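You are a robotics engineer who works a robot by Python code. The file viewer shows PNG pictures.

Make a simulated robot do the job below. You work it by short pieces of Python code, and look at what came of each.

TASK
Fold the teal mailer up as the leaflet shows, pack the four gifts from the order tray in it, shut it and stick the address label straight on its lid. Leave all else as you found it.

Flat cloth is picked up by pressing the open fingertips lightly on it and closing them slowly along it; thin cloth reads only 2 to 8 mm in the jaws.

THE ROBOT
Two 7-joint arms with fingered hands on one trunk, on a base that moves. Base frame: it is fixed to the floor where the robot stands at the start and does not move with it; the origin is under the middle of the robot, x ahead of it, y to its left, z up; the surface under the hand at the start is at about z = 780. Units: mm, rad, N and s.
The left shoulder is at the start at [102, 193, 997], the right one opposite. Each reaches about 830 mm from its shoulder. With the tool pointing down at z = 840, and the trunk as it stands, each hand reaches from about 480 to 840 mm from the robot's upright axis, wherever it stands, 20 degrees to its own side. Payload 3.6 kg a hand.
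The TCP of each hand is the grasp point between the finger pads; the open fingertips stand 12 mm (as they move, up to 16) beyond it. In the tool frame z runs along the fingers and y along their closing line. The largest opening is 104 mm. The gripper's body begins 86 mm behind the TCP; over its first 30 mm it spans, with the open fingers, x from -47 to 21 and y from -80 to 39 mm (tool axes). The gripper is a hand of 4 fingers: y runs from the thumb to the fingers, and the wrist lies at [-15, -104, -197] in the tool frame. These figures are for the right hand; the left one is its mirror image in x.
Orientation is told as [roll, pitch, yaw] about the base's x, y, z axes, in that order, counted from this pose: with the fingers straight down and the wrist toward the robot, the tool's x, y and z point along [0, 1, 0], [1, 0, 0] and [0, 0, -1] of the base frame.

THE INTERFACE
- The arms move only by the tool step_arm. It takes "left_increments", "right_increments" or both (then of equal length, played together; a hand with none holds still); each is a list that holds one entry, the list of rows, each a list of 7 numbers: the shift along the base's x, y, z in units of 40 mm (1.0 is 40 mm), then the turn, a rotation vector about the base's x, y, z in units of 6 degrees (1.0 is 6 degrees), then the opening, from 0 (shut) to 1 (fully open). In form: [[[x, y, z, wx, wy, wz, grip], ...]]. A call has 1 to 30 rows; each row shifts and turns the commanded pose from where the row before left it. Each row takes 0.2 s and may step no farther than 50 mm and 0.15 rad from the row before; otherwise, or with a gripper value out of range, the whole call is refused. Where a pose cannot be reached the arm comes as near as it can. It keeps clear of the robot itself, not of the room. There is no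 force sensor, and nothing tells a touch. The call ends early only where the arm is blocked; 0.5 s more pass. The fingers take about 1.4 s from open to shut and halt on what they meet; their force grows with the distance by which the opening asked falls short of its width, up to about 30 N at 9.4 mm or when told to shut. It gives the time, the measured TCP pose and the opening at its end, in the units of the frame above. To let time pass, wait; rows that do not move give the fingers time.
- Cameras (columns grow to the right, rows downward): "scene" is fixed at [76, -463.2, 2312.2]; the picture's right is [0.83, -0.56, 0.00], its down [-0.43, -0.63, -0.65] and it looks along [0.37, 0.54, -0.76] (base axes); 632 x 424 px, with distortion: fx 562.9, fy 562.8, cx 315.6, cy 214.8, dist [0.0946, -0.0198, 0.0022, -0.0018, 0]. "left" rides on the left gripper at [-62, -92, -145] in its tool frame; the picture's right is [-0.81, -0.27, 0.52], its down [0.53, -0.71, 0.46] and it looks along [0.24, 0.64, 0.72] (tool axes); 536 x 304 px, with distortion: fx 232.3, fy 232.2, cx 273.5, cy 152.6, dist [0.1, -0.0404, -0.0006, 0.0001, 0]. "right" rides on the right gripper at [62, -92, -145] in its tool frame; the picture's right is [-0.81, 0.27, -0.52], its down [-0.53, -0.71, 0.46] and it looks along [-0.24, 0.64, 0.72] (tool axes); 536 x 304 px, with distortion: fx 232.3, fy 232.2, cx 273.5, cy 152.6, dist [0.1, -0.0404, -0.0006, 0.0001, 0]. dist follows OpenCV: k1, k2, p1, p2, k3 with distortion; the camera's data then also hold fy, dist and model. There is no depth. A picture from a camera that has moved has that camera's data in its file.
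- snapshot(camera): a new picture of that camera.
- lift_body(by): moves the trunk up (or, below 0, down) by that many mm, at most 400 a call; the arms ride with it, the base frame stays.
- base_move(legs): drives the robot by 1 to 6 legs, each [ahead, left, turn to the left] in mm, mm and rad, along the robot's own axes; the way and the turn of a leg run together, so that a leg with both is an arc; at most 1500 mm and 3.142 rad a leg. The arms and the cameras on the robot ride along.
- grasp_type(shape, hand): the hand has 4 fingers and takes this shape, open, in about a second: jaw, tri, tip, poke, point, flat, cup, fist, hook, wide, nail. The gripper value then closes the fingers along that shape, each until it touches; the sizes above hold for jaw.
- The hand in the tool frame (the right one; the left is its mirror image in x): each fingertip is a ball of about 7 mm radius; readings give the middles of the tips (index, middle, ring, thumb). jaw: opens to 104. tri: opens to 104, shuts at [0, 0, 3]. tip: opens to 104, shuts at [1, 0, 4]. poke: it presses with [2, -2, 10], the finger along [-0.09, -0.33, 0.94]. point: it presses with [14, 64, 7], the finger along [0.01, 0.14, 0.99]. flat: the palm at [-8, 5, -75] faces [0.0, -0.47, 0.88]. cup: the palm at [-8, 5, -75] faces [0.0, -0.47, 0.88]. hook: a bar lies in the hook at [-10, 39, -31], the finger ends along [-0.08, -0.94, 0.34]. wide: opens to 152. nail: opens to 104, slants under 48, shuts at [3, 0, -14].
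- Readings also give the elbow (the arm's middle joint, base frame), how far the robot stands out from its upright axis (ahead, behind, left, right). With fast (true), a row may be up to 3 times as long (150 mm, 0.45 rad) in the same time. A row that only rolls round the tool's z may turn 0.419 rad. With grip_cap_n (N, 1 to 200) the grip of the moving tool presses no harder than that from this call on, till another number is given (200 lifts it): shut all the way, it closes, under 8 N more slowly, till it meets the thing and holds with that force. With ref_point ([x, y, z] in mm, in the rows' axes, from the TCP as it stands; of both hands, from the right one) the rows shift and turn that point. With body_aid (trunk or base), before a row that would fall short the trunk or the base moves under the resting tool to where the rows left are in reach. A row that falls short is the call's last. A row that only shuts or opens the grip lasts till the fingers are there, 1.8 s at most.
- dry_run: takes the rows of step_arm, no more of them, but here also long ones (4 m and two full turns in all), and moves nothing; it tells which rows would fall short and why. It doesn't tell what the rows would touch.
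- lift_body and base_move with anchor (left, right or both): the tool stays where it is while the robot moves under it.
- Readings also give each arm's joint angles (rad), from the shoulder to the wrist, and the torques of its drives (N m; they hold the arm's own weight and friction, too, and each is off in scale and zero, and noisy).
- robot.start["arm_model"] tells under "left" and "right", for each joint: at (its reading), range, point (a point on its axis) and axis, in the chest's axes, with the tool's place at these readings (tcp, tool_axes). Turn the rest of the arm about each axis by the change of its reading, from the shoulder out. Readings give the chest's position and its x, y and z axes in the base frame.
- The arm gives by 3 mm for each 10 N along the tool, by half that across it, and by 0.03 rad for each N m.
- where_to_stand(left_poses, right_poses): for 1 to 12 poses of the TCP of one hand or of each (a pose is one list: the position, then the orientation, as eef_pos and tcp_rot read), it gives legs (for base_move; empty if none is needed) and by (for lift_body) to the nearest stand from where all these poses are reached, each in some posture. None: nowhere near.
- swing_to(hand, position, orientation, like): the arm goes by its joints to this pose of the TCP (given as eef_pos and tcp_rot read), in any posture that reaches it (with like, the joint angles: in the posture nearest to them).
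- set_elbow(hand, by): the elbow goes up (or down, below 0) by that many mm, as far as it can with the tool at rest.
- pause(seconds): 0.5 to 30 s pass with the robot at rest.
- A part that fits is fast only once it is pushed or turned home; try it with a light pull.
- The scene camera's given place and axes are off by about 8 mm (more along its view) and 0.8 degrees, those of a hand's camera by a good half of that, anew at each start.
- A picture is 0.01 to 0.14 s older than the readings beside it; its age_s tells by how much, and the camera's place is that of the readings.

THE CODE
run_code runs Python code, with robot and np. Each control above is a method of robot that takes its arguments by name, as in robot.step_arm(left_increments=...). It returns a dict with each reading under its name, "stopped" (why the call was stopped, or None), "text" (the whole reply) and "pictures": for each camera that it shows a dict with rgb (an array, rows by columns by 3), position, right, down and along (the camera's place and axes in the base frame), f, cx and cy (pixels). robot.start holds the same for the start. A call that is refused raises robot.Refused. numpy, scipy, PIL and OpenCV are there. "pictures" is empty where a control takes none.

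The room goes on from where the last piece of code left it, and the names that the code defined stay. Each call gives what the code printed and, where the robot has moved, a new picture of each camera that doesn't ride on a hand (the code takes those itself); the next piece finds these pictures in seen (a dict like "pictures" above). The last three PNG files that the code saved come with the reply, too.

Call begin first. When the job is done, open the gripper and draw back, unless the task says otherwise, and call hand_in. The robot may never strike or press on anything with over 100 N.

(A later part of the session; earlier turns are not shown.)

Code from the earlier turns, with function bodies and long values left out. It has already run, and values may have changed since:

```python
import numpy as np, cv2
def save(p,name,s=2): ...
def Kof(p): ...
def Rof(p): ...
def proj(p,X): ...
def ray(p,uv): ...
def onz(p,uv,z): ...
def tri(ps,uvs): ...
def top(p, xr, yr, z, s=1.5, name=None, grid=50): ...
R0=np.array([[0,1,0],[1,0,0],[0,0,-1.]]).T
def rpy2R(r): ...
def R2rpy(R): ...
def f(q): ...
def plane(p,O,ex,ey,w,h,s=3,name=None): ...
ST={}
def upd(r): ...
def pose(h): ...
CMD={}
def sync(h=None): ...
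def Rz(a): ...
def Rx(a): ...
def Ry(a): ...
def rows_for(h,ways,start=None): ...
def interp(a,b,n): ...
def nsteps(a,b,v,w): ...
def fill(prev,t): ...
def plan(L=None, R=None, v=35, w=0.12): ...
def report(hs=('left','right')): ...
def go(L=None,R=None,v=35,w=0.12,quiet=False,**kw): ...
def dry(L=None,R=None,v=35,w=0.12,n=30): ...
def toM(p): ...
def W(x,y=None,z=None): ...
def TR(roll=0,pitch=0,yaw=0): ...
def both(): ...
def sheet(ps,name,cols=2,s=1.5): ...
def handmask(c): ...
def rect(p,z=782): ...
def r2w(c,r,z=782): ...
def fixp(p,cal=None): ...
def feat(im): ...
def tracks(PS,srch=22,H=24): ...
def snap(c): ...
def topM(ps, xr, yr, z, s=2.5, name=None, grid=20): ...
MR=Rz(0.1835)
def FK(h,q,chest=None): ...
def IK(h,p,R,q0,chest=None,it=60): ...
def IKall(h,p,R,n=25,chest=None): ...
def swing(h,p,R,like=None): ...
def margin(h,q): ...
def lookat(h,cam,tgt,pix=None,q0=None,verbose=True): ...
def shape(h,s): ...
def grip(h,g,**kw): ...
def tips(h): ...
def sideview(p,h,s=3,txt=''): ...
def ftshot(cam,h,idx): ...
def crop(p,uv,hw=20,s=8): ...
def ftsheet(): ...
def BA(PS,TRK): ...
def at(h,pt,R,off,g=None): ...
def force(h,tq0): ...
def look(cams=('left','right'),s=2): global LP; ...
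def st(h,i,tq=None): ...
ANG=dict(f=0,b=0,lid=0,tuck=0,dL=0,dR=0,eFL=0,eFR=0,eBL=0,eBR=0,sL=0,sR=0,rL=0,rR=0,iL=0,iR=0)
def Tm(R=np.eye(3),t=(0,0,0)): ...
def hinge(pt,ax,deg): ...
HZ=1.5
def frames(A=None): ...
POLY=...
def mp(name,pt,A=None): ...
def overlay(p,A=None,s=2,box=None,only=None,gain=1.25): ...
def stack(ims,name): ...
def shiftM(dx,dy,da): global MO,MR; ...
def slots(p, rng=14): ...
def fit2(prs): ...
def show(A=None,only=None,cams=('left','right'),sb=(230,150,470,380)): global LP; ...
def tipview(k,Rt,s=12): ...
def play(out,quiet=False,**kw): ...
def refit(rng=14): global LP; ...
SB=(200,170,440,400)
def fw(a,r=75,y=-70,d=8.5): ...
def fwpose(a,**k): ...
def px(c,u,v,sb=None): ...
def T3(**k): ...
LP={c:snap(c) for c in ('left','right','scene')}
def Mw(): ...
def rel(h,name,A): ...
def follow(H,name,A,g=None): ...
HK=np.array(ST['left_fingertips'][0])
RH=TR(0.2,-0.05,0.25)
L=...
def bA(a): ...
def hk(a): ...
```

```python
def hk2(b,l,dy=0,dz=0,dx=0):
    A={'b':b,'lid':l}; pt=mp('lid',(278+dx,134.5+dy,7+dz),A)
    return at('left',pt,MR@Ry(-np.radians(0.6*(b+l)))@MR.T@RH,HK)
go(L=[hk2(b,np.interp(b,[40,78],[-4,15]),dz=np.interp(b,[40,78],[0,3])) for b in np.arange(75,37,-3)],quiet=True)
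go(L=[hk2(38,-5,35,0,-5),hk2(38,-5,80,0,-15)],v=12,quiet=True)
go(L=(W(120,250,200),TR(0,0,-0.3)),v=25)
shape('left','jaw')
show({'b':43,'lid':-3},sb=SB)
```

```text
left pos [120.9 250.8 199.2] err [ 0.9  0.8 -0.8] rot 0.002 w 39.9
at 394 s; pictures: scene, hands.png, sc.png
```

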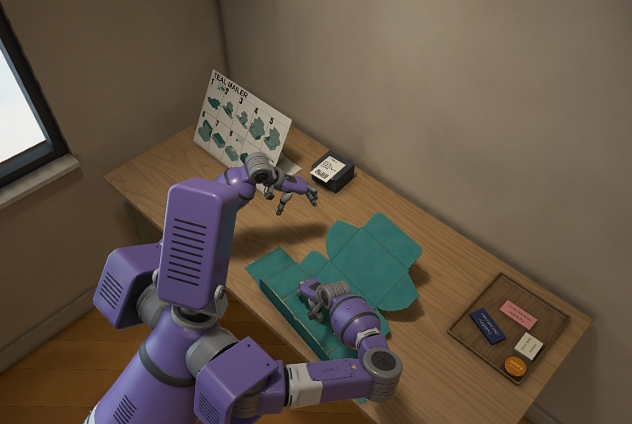

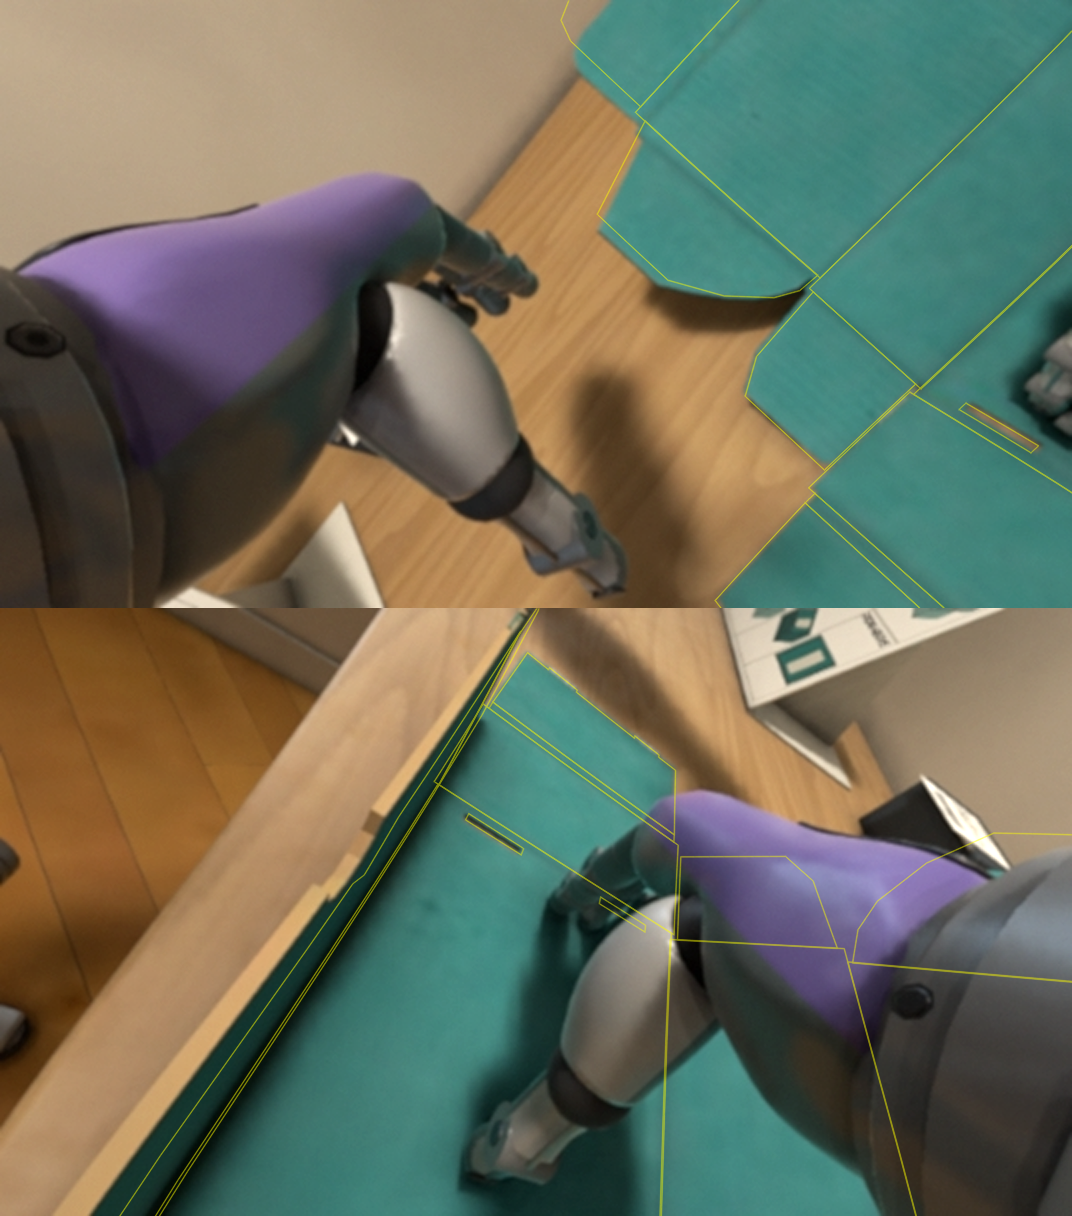

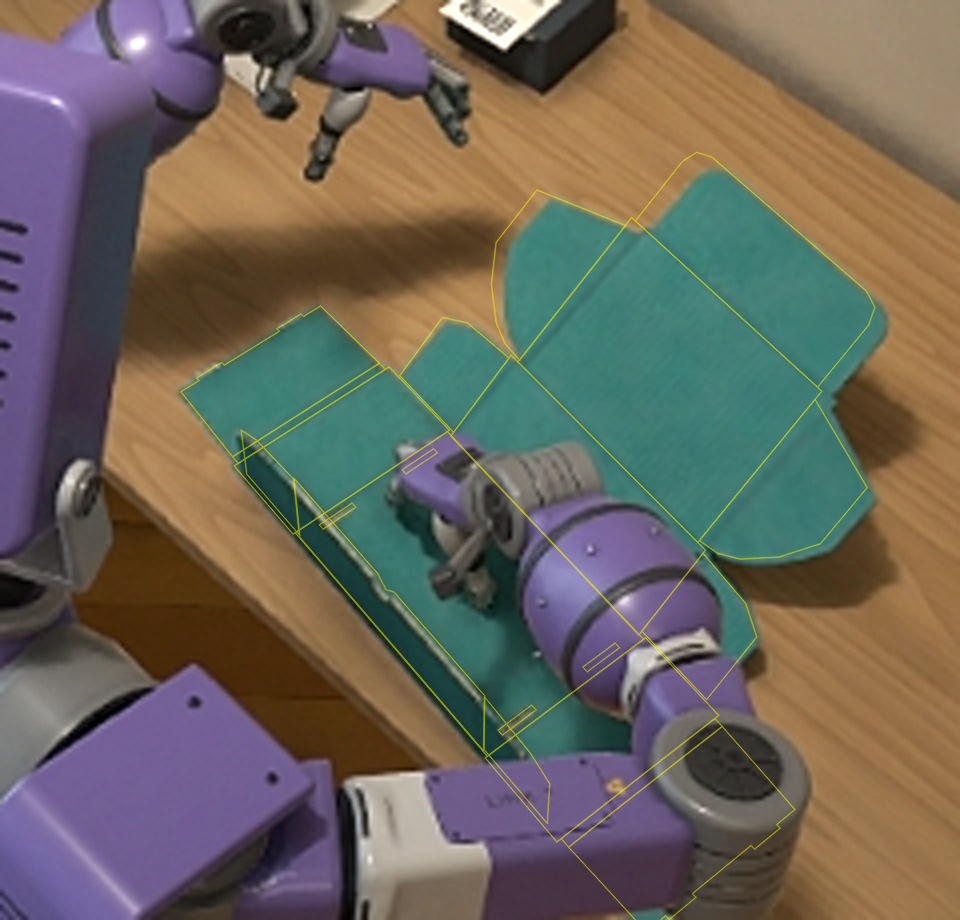

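```python
from scipy.optimize import minimize
def classes(p):
    f=p['rgb'].astype(np.float32); r,g,b=f[...,0],f[...,1],f[...,2]; s=r+g+b+6
    t=(g-r)/s
    teal=np.clip((t-0.0)/0.12,0,1)*(g>=b*0.92)
    bg=np.clip((0.0-t)/0.04,0,1)*((r-b)/s>0.05)
    if p['cam']!='scene':
        m=np.ones((304,536),np.uint8); pl=np.array([(0,120),(130,95),(190,80),(220,90),(295,135),(300,200),(320,265),(320,304),(250,304),(175,222),(90,304),(0,304)])
        if p['cam']=='right': pl=np.c_[540-pl[:,0],pl[:,1]]
        cv2.fillPoly(m,[pl.astype(np.int32)],0); teal=teal*m; bg=bg*m
    return (teal-bg).astype(np.float32)
def silh(p,A,D=(0,0,0)):
    im=np.zeros(p['rgb'].shape[:2],np.uint8); F=frames(A); Rd=Rz(D[2]); al=[]
    for k,PP in POLY.items():
        P=np.array(PP[0]+[PP[0][0]],float); P=np.concatenate([np.linspace(P[i],P[i+1],4,endpoint=False) for i in range(len(P)-1)])
        X=np.c_[P,np.full(len(P),HZ)]@F[k][:3,:3].T+F[k][:3,3]; al.append(X@Rd.T+[D[0],D[1],0])
    uv=proj(p,W(np.concatenate(al))); i=0
    for X in al:
        u=uv[i:i+len(X)]; i+=len(X); u=u[(np.abs(u)<3000).all(1)]
        if len(u)>2: cv2.fillPoly(im,[np.round(u*16).astype(np.int32)],255,cv2.LINE_AA,4)
    return cv2.GaussianBlur(im.astype(np.float32)/255,(0,0),1.2)
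def fitA(keys,A0=None,posefit=False,ps=None,apply=True):
    ps=ps or list(LP.values()); C=[classes(p) for p in ps]; A={**ANG,**(A0 or {})}; wts=[4.0 if p['cam']=='scene' else 1.0 for p in ps]
    def f(x):
        B={**A,**dict(zip(keys,x))}; D=(x[-3],x[-2],x[-1]/200) if posefit else (0,0,0)
        return -sum(w*float((np.clip((silh(p,B,D)-0.15)/0.85,0,1)*c).sum()) for p,c,w in zip(ps,C,wts))
    x=np.array([A[k] for k in keys]+([0,0,0] if posefit else []),float); n=len(x)
    for stp in (4,1.5):
        s=minimize(f,x,method='Nelder-Mead',options=dict(initial_simplex=np.vstack([x,x+np.eye(n)*stp]),xatol=0.15,fatol=2,maxfev=60*n)); x=s.x
    out={k:round(float(v),1) for k,v in zip(keys,x)}; print('fitA',out,x[len(keys):]*([1,1,1/200] if posefit else 1))
    if apply:
        ANG.update(A); ANG.update(out)
        if posefit: shiftM(x[-3],x[-2],x[-1]/200)
    return out
import time; t0=time.time()
fitA(['b','lid','tuck','dL','dR','f'],{'b':41,'lid':-5},posefit=True); print(time.time()-t0)
show(sb=SB)
```

```text
fitA {'b': 30.0, 'lid': 3.8, 'tuck': 7.5, 'dL': 21.0, 'dR': 2.8, 'f': 91.3} [-2.98  0.11 -0.01]
M: [577.53 277.55 781.  ] 0.06952220857941481
7.643980503082275
at 398 s; pictures: hands.png, sc.png
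```

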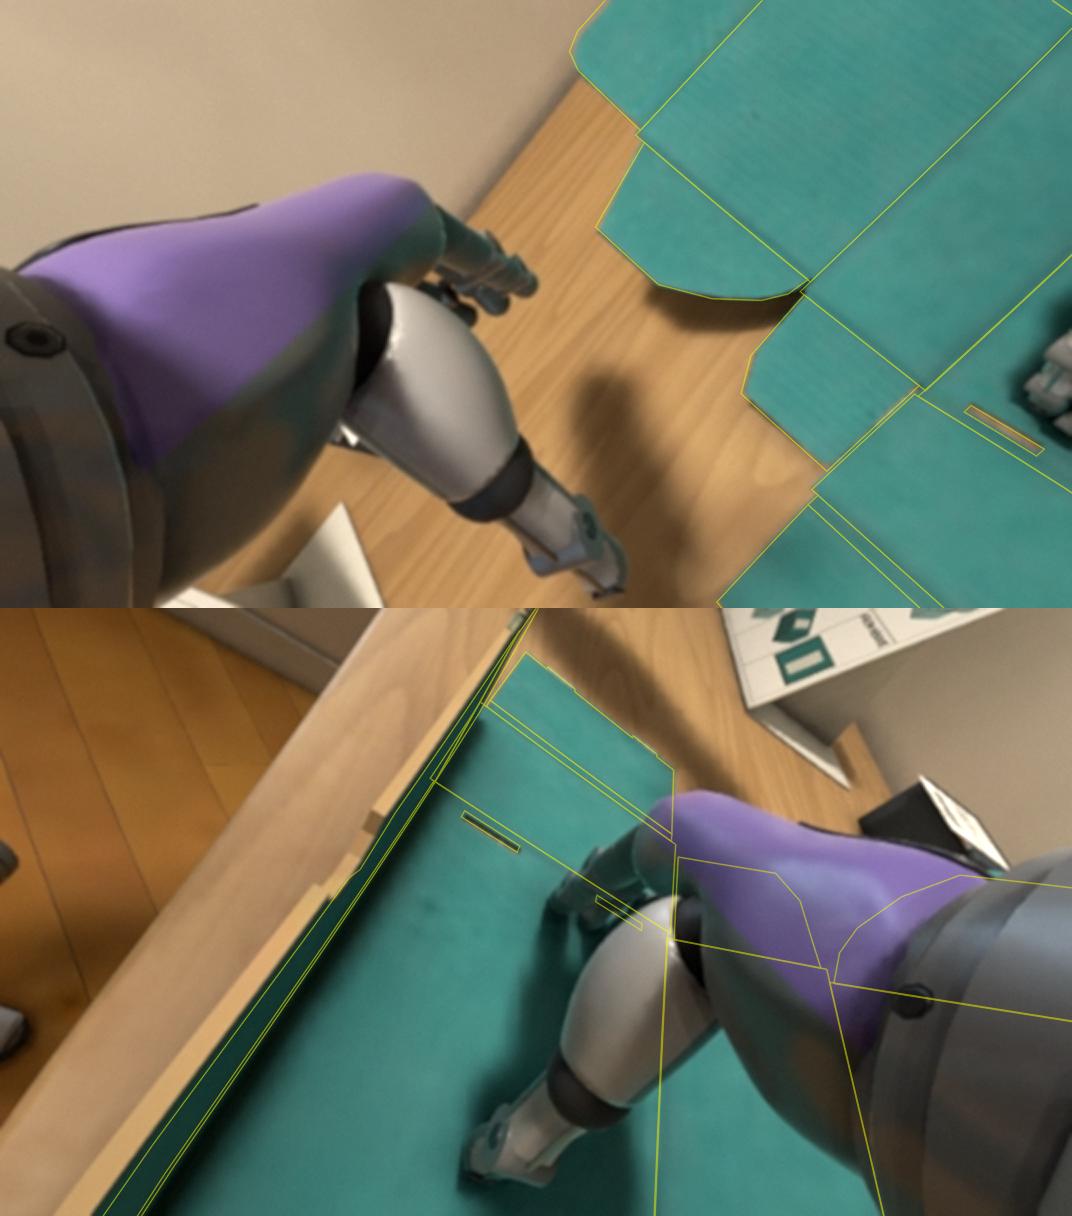

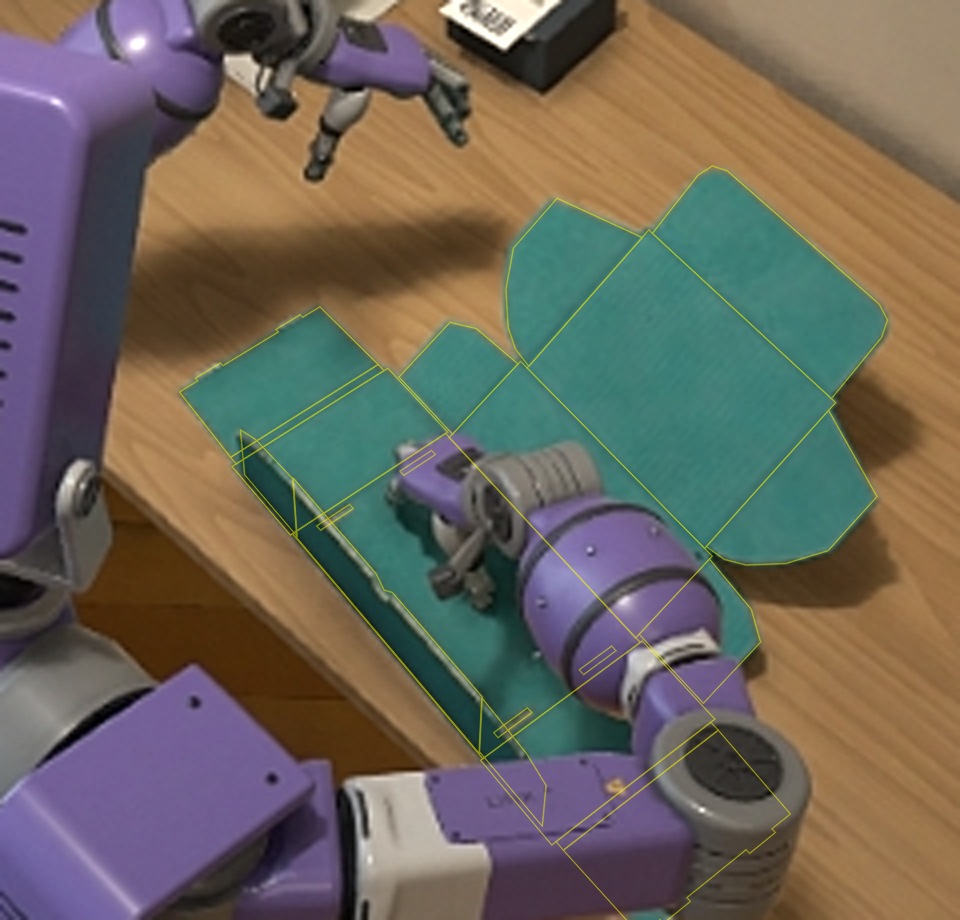

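```python
shiftM(1.5,0,0.003); ANG.update(b=36,lid=-2,tuck=0,dL=24,dR=0,f=90)
grip('left',0.4); upd(robot.pause(seconds=0.5)); print(ST['left_fingertips'])
JC=np.array(ST['left_fingertips'][0])+np.array([0,-8,-18])
def jw(b,l,gap=0,dz=0):
    t=b+l; E=mp('lid',(295.4,127.5,10+np.interp(l,[-2,15],[0,3])),{'b':b,'lid':l})+[gap,0,dz]
    return at('left',E,TR(0,-np.radians(0.55*max(0,t-90)),0),JC)
def lA(b): return np.interp(b,[36,66,90,120],[-2,15,17,20])
ok=dry(L=[jw(36,-2,14,50),jw(36,-2,14),jw(36,-2)]+[jw(b,lA(b)) for b in np.arange(40,124,4)])
if ok:
    go(L=[jw(36,-2,14,50)],v=25,quiet=True); go(L=[jw(36,-2,14),jw(36,-2,1)],v=8); print(tips('left'))
    go(R=(W(-10,20,125),),v=15,quiet=True)
    R=[(W(-40,-210,125),TR(0,0,1.5)),(W(-40,-210,25),)]
    if dry(R=R):
        go(R=R,v=25,quiet=True); go(R=(W(-40,-210,7),),v=4); print(tips('right'))
show(sb=SB)
```

```text
M: [579.03 277.65 781.  ] 0.07252220857941481
[[-6.1, 27.4, 3.9], [10.4, 27.7, 4.3], [27.1, 29.5, 0.1], [0.0, -28.0, 3.1]]
DRY(29 rows): left hand would fall short: row 24, 25, 26, 27, 28, 29 (row 24: joint 4 at its end (1 is at the shoulder); short by 14.0 mm and 0.035 rad; the last pose is in reach with the trunk moved by 100.0 mm; with body_aid the robot looks for a place from which the rows are in reach)
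at 405 s; pictures: scene, hands.png, sc.png
```

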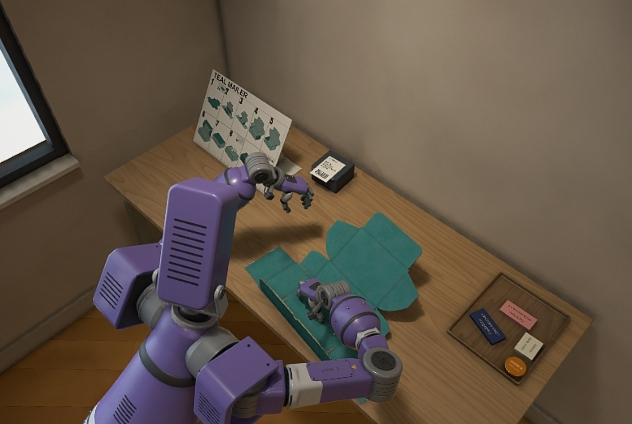

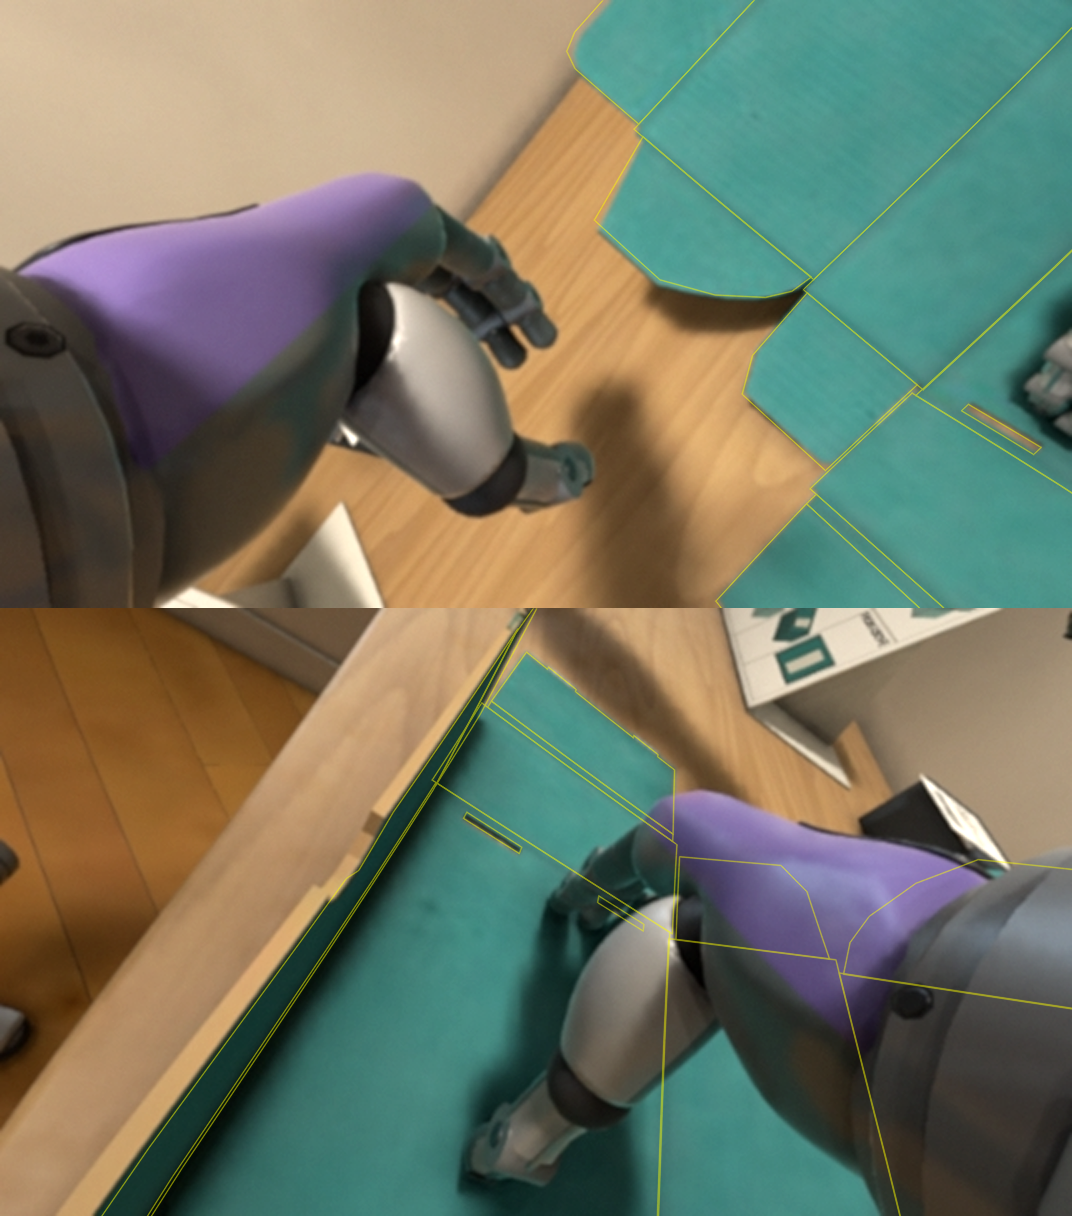

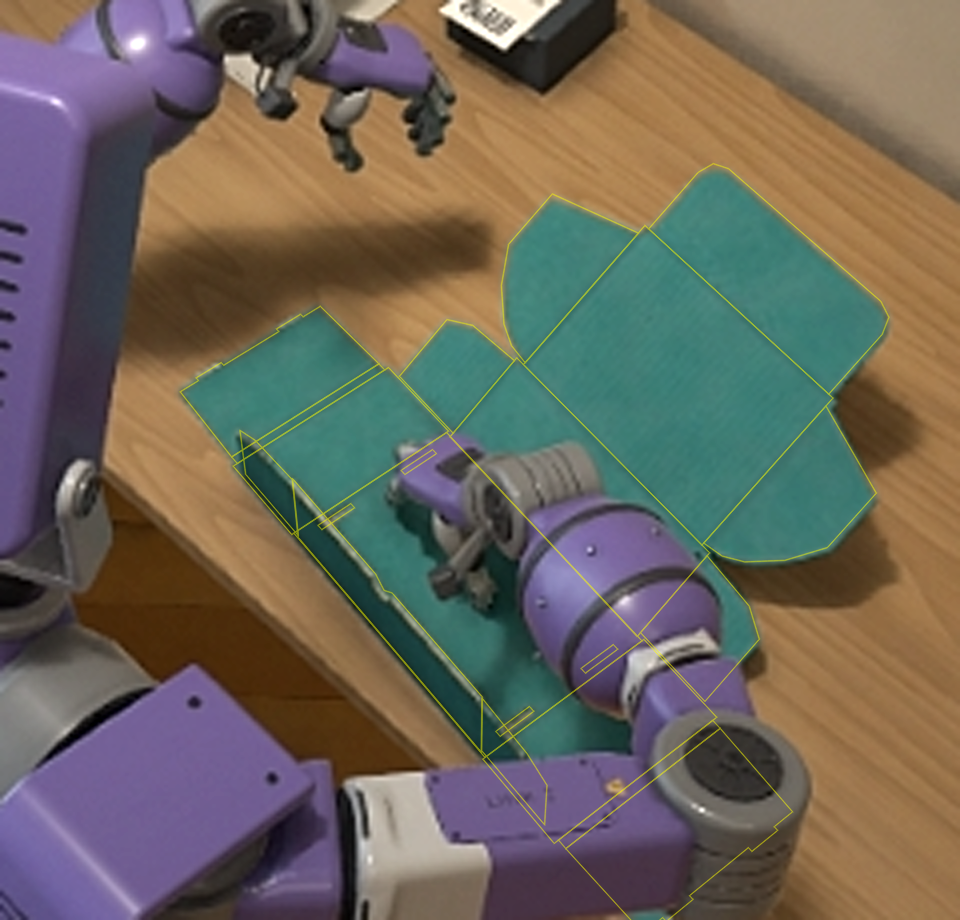

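```python
def jw(b,l,gap=0,dz=0):
    t=b+l; E=mp('lid',(295.4,127.5,10+np.interp(l,[-2,15],[0,3])),{'b':b,'lid':l})+[gap,0,dz]
    R=MR@Ry(-np.radians(0.3*max(0,t-100)))@Rz(-np.interp(t,[75,125],[0,0.7]))@R0
    return at('left',E,R,JC)
ok=dry(L=[jw(36,-2,14,50),jw(36,-2,14),jw(36,-2)]+[jw(b,lA(b)) for b in np.arange(40,124,4)])
if ok:
    go(L=[jw(36,-2,14,50)],v=25,quiet=True); go(L=[jw(36,-2,14),jw(36,-2,1)],v=8); print(tips('left'))
    go(R=(W(-10,20,125),),v=15,quiet=True)
    R=[(W(-40,-210,125),TR(0,0,1.5)),(W(-40,-210,25),)]
    if dry(R=R):
        go(R=R,v=25,quiet=True); go(R=(W(-40,-210,7),),v=4); print(tips('right'))
    show(sb=SB)
```

```text
DRY(29 rows): left hand would fall short: row 28, 29 (row 28: joint 4 at its end (1 is at the shoulder); short by 15.0 mm and 0.017 rad; the last pose is in reach with the trunk moved by 100.0 mm; with body_aid the robot looks for a place from which the rows are in reach)
at 407 s; pictures: scene
```

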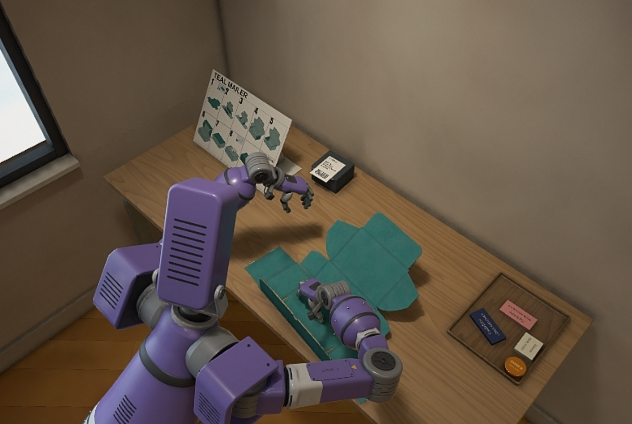

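```python
IT=np.array(ST['left_fingertips'][0])
def jw(b,l,gap=0,dz=0):
    t=b+l; A={'b':b,'lid':l}; h=10+np.interp(l,[-2,15],[0,3])
    R=MR@Rz(-np.interp(t,[80,130],[0,0.85]))@R0
    if t<=90: E=mp('lid',(295.4,127.5,h),A)+[8,0,-18]
    else: E=mp('lid',(277.4,127.5,h-8),A)
    return at('left',E+[gap,0,dz],R,IT)
ok=dry(L=[jw(36,-2,14,50),jw(36,-2,14),jw(36,-2)]+[jw(b,lA(b)) for b in np.arange(40,124,4)])
if ok:
    go(L=[jw(36,-2,14,50)],v=25,quiet=True); go(L=[jw(36,-2,14),jw(36,-2,1)],v=8); print(tips('left'))
    go(R=(W(-10,20,125),),v=15,quiet=True)
    R=[(W(-40,-210,125),TR(0,0,1.5)),(W(-40,-210,25),)]
    if dry(R=R):
        go(R=R,v=25,quiet=True); go(R=(W(-40,-210,7),),v=4); print(tips('right'))
    show(sb=SB)
```

```text
DRY(29 rows): every row is in reach
left pos [233.5 136.  118.3] err [ 0.5  2.4 -1.3] rot 0.004 w 42.5
[[260.96 129.94 114.45]
 [261.22 146.44 114.  ]
 [262.97 163.15 118.15]
 [205.54 135.9  115.17]]
DRY(10 rows): every row is in reach
right pos [ -38.8 -207.1   11.1] err [1.2 2.9 4.1] rot 0.020 w 101.3
[[ -39.97 -149.84    9.55]
 [ -25.01 -149.45    9.67]
 [  -8.59 -149.41   12.89]
 [ -42.93 -266.42    9.47]]
at 419 s; pictures: scene, hands.png, sc.png
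```

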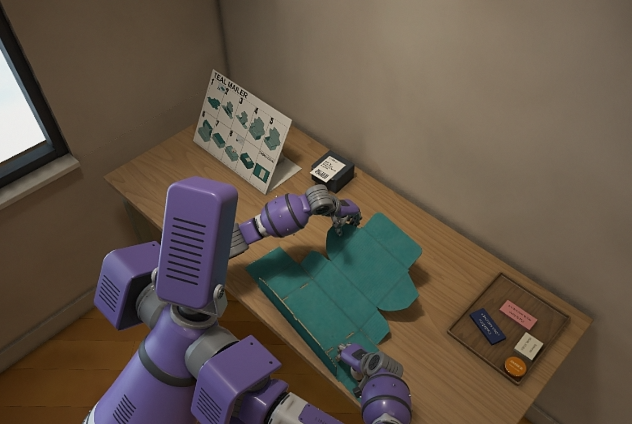

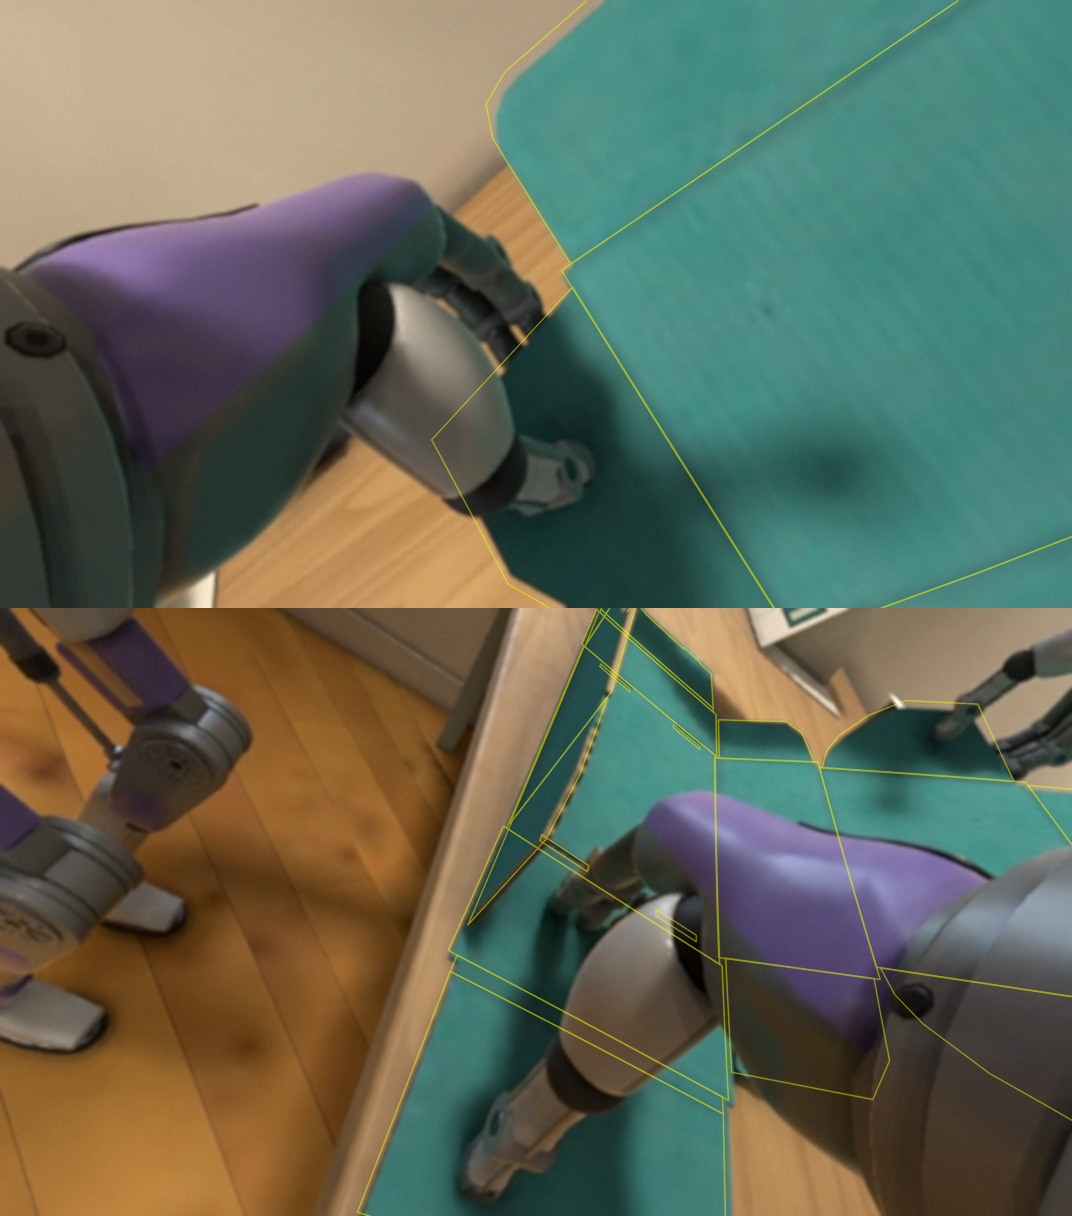

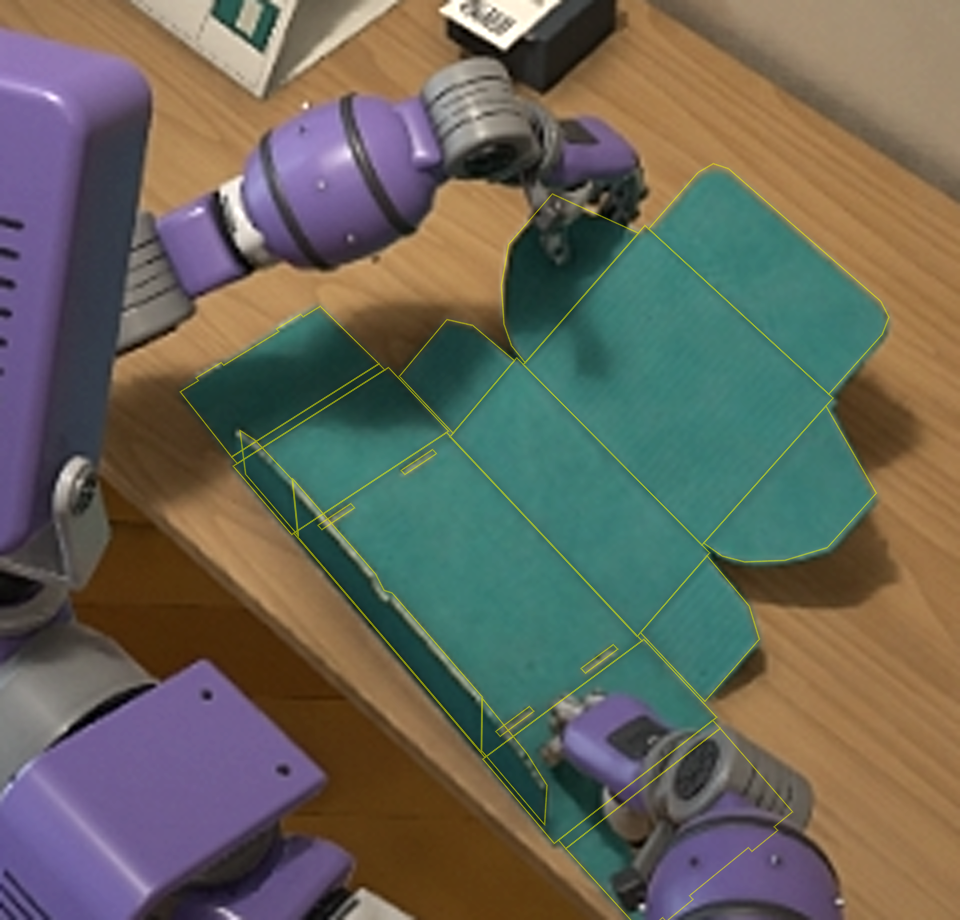

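```python
go(R=(W(-40,-210,5.5),),v=4,quiet=True)
go(L=[jw(b,lA(b)) for b in np.arange(36,81,2)])
show({'b':80,'lid':16,'dL':30},sb=SB)
```

```text
left pos [ 51.2 142.1 205.5] err [1.1 1.3 1. ] rot 0.004 w 41.9
at 429 s; pictures: scene, hands.png, sc.png
```

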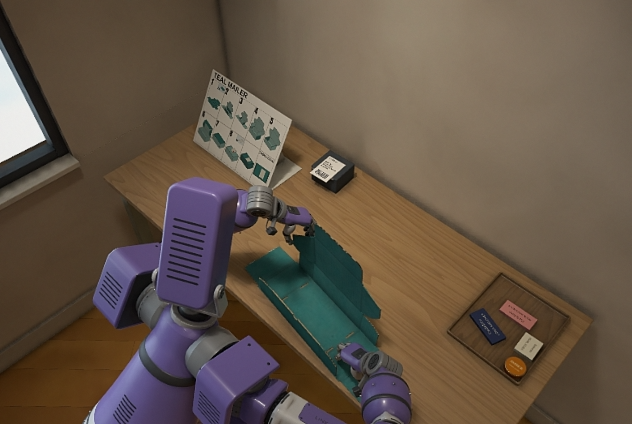

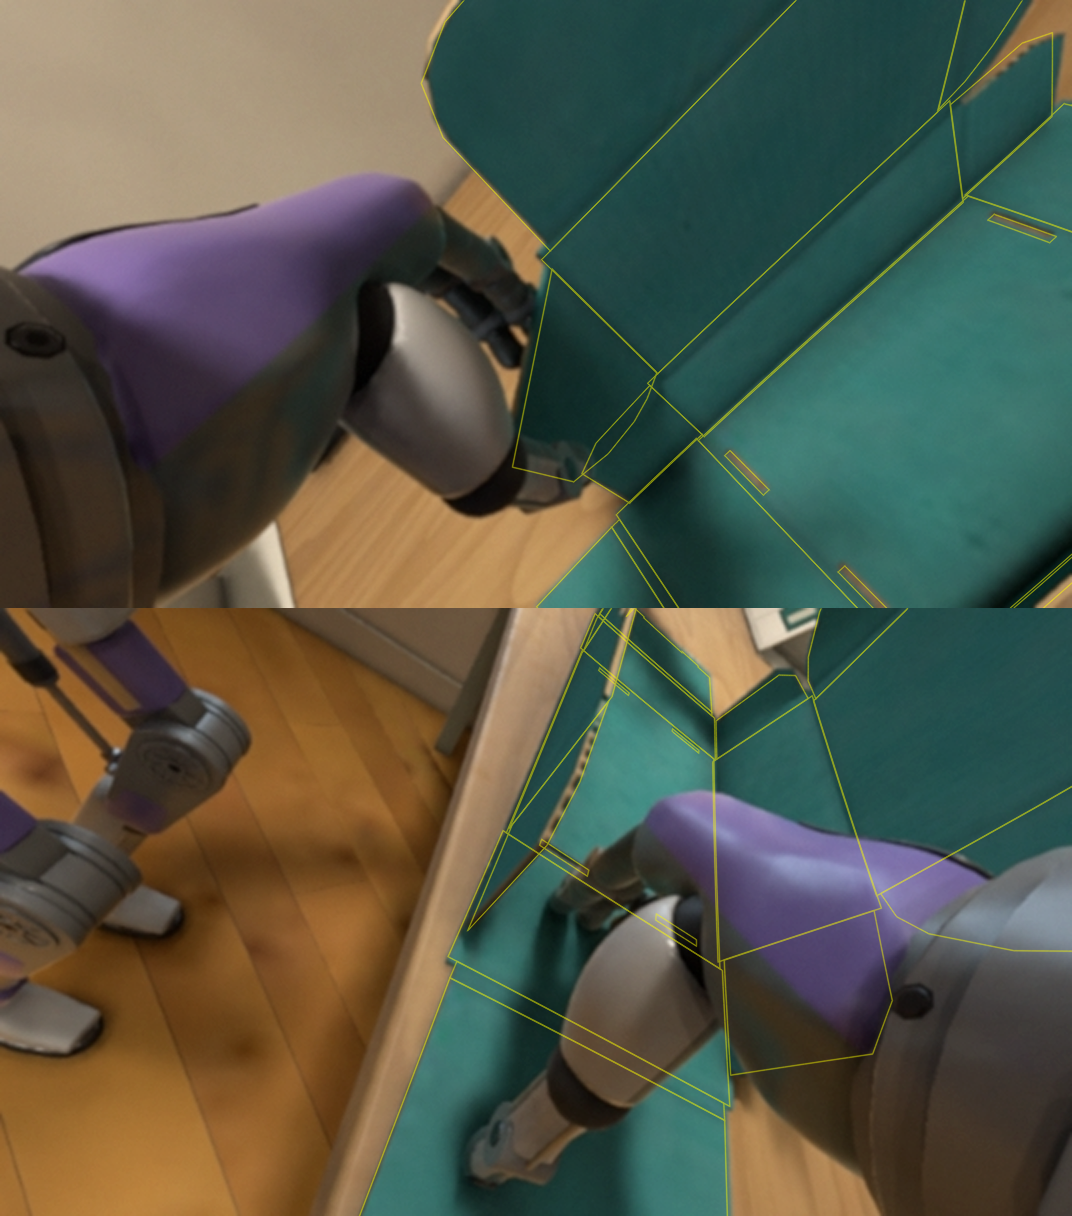

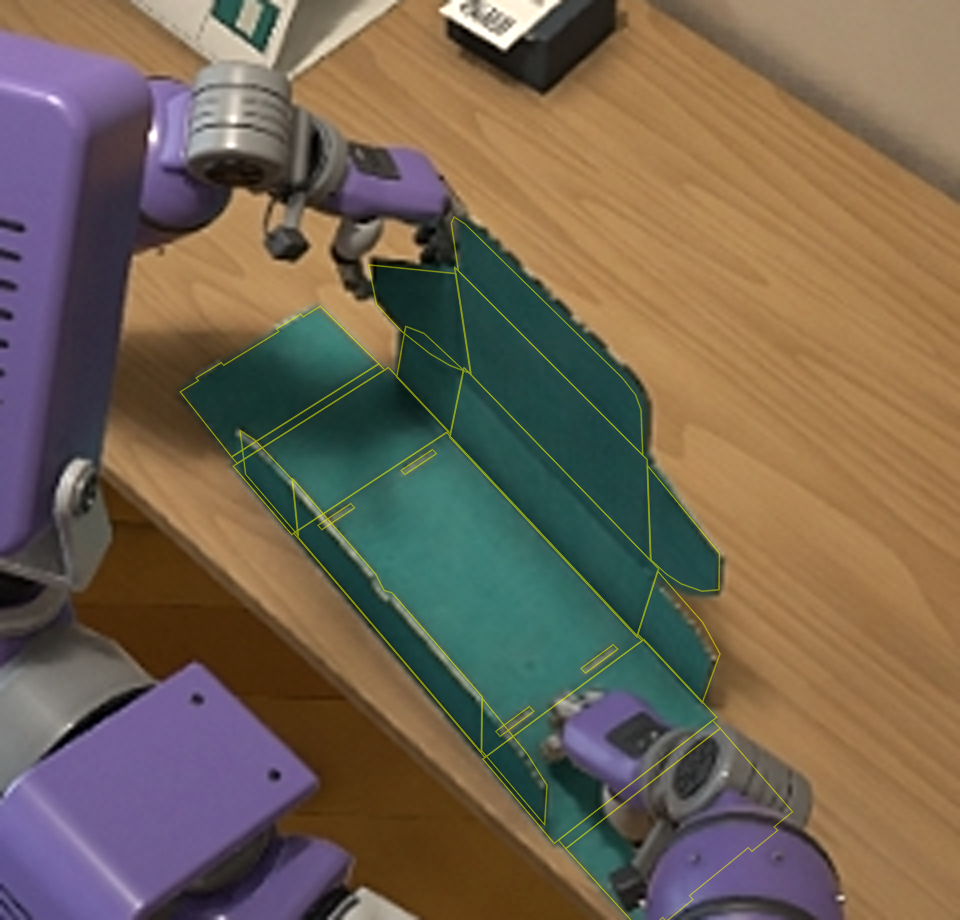

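```python
go(L=[jw(b,lA(b)) for b in np.arange(82,119,2)])
show({'b':118,'lid':20,'dL':30},sb=SB)
fitA(['b','lid','tuck','dL','dR'],{'b':118,'lid':20,'dL':30},apply=False)
```

```text
left pos [-64.7 152.8 156.1] err [1.3 0.7 0.1] rot 0.005 w 42.2
fitA {'b': 124.8, 'lid': 9.2, 'tuck': 15.5, 'dL': 24.1, 'dR': -0.6} []
at 437 s; pictures: scene, hands.png, sc.png
```

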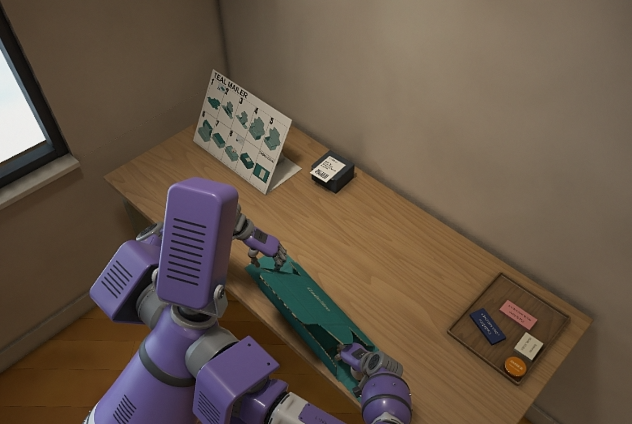

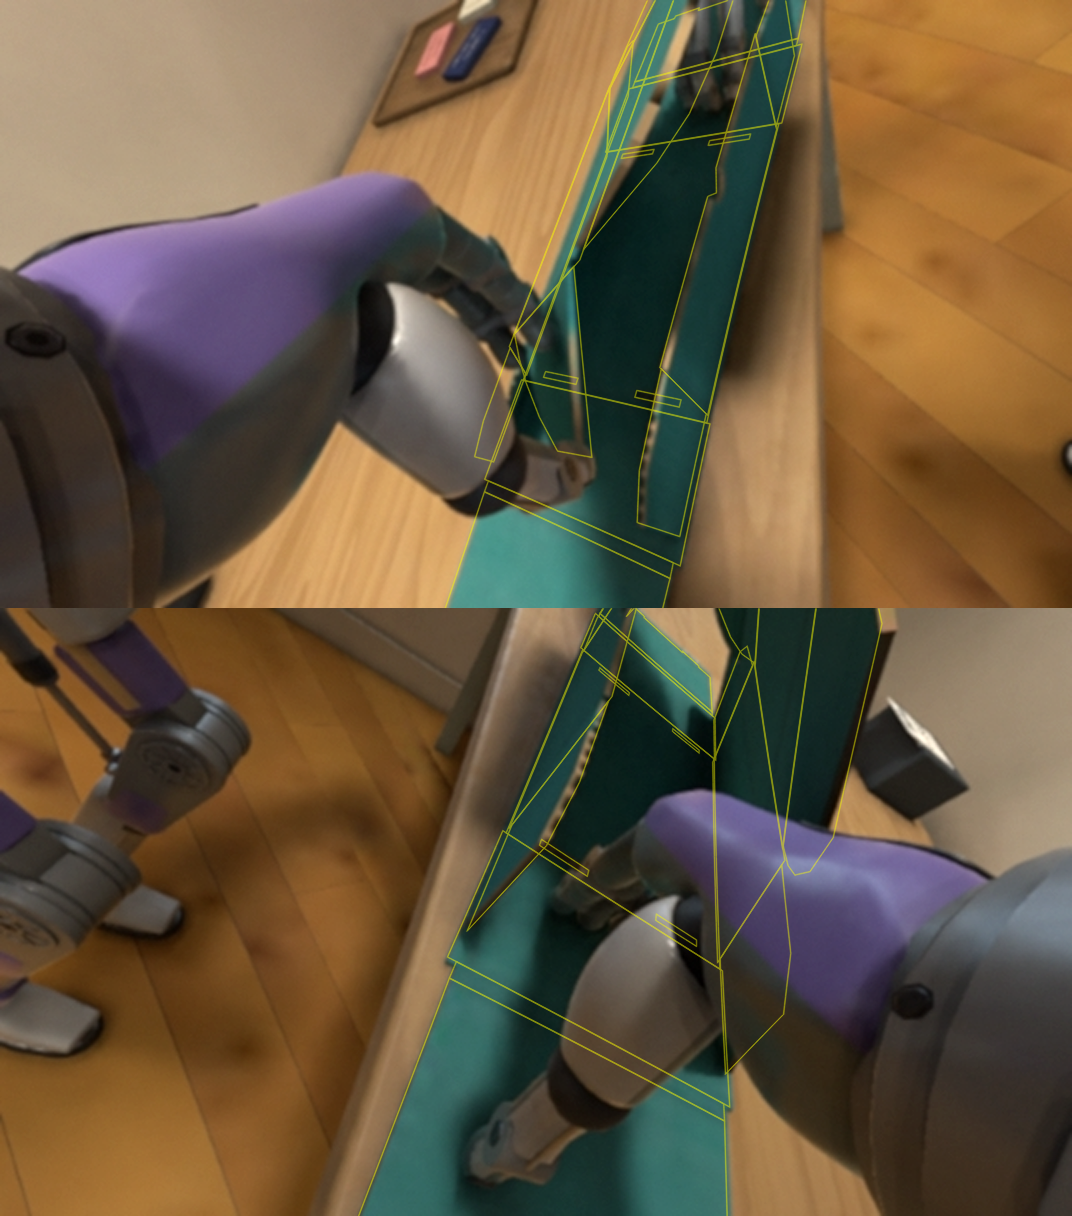

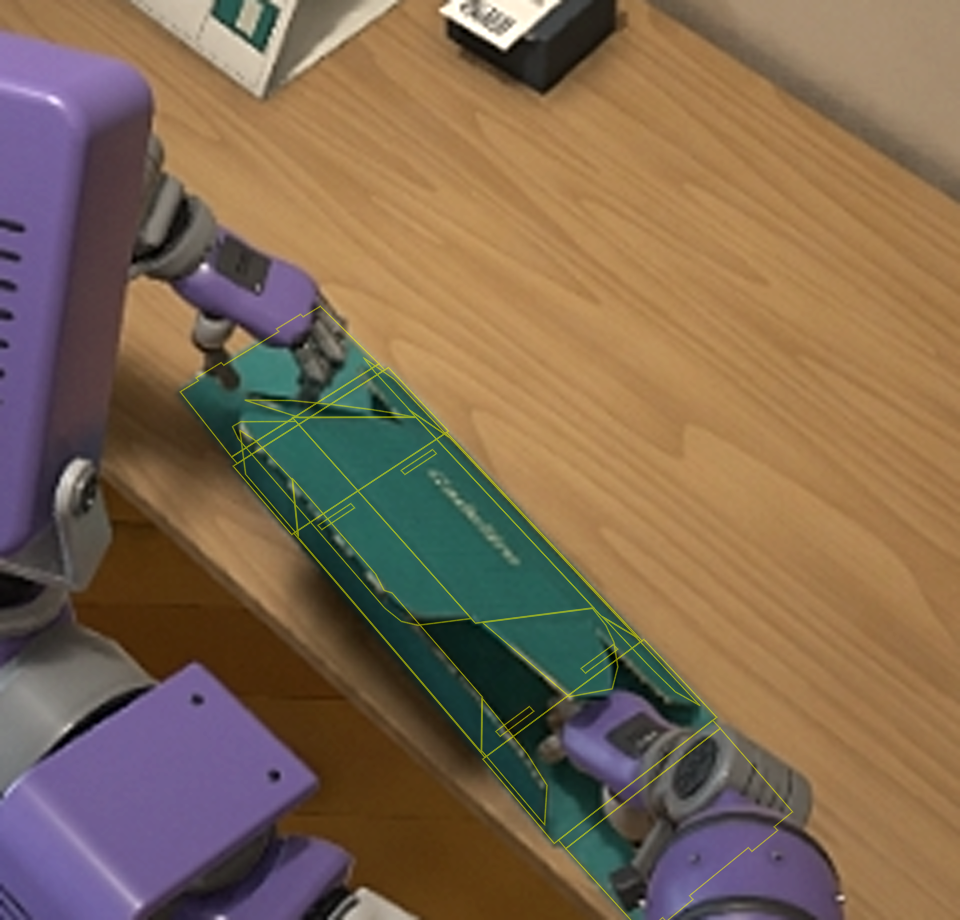

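```python
go(L=[jw(b,np.interp(b,[86,118],[-2,20])) for b in np.arange(115,84,-3)],quiet=True)
p,R,g=CMD['left']
go(L=[(p+MR@np.array([0,20,50]),),(W(-20,260,260),TR(0,0,-0.6))],v=20)
show({'b':92,'lid':0,'dL':24},sb=SB)
fitA(['b','lid','tuck','dL','dR'],{'b':92,'lid':0,'dL':24},apply=False)
```

```text
left pos [-19.3 260.9 259.8] err [ 0.7  0.9 -0.2] rot 0.005 w 42.2
fitA {'b': 92.5, 'lid': 0.0, 'tuck': 1.3, 'dL': 24.8, 'dR': 0.2} []
at 448 s; pictures: scene, hands.png, sc.png
```

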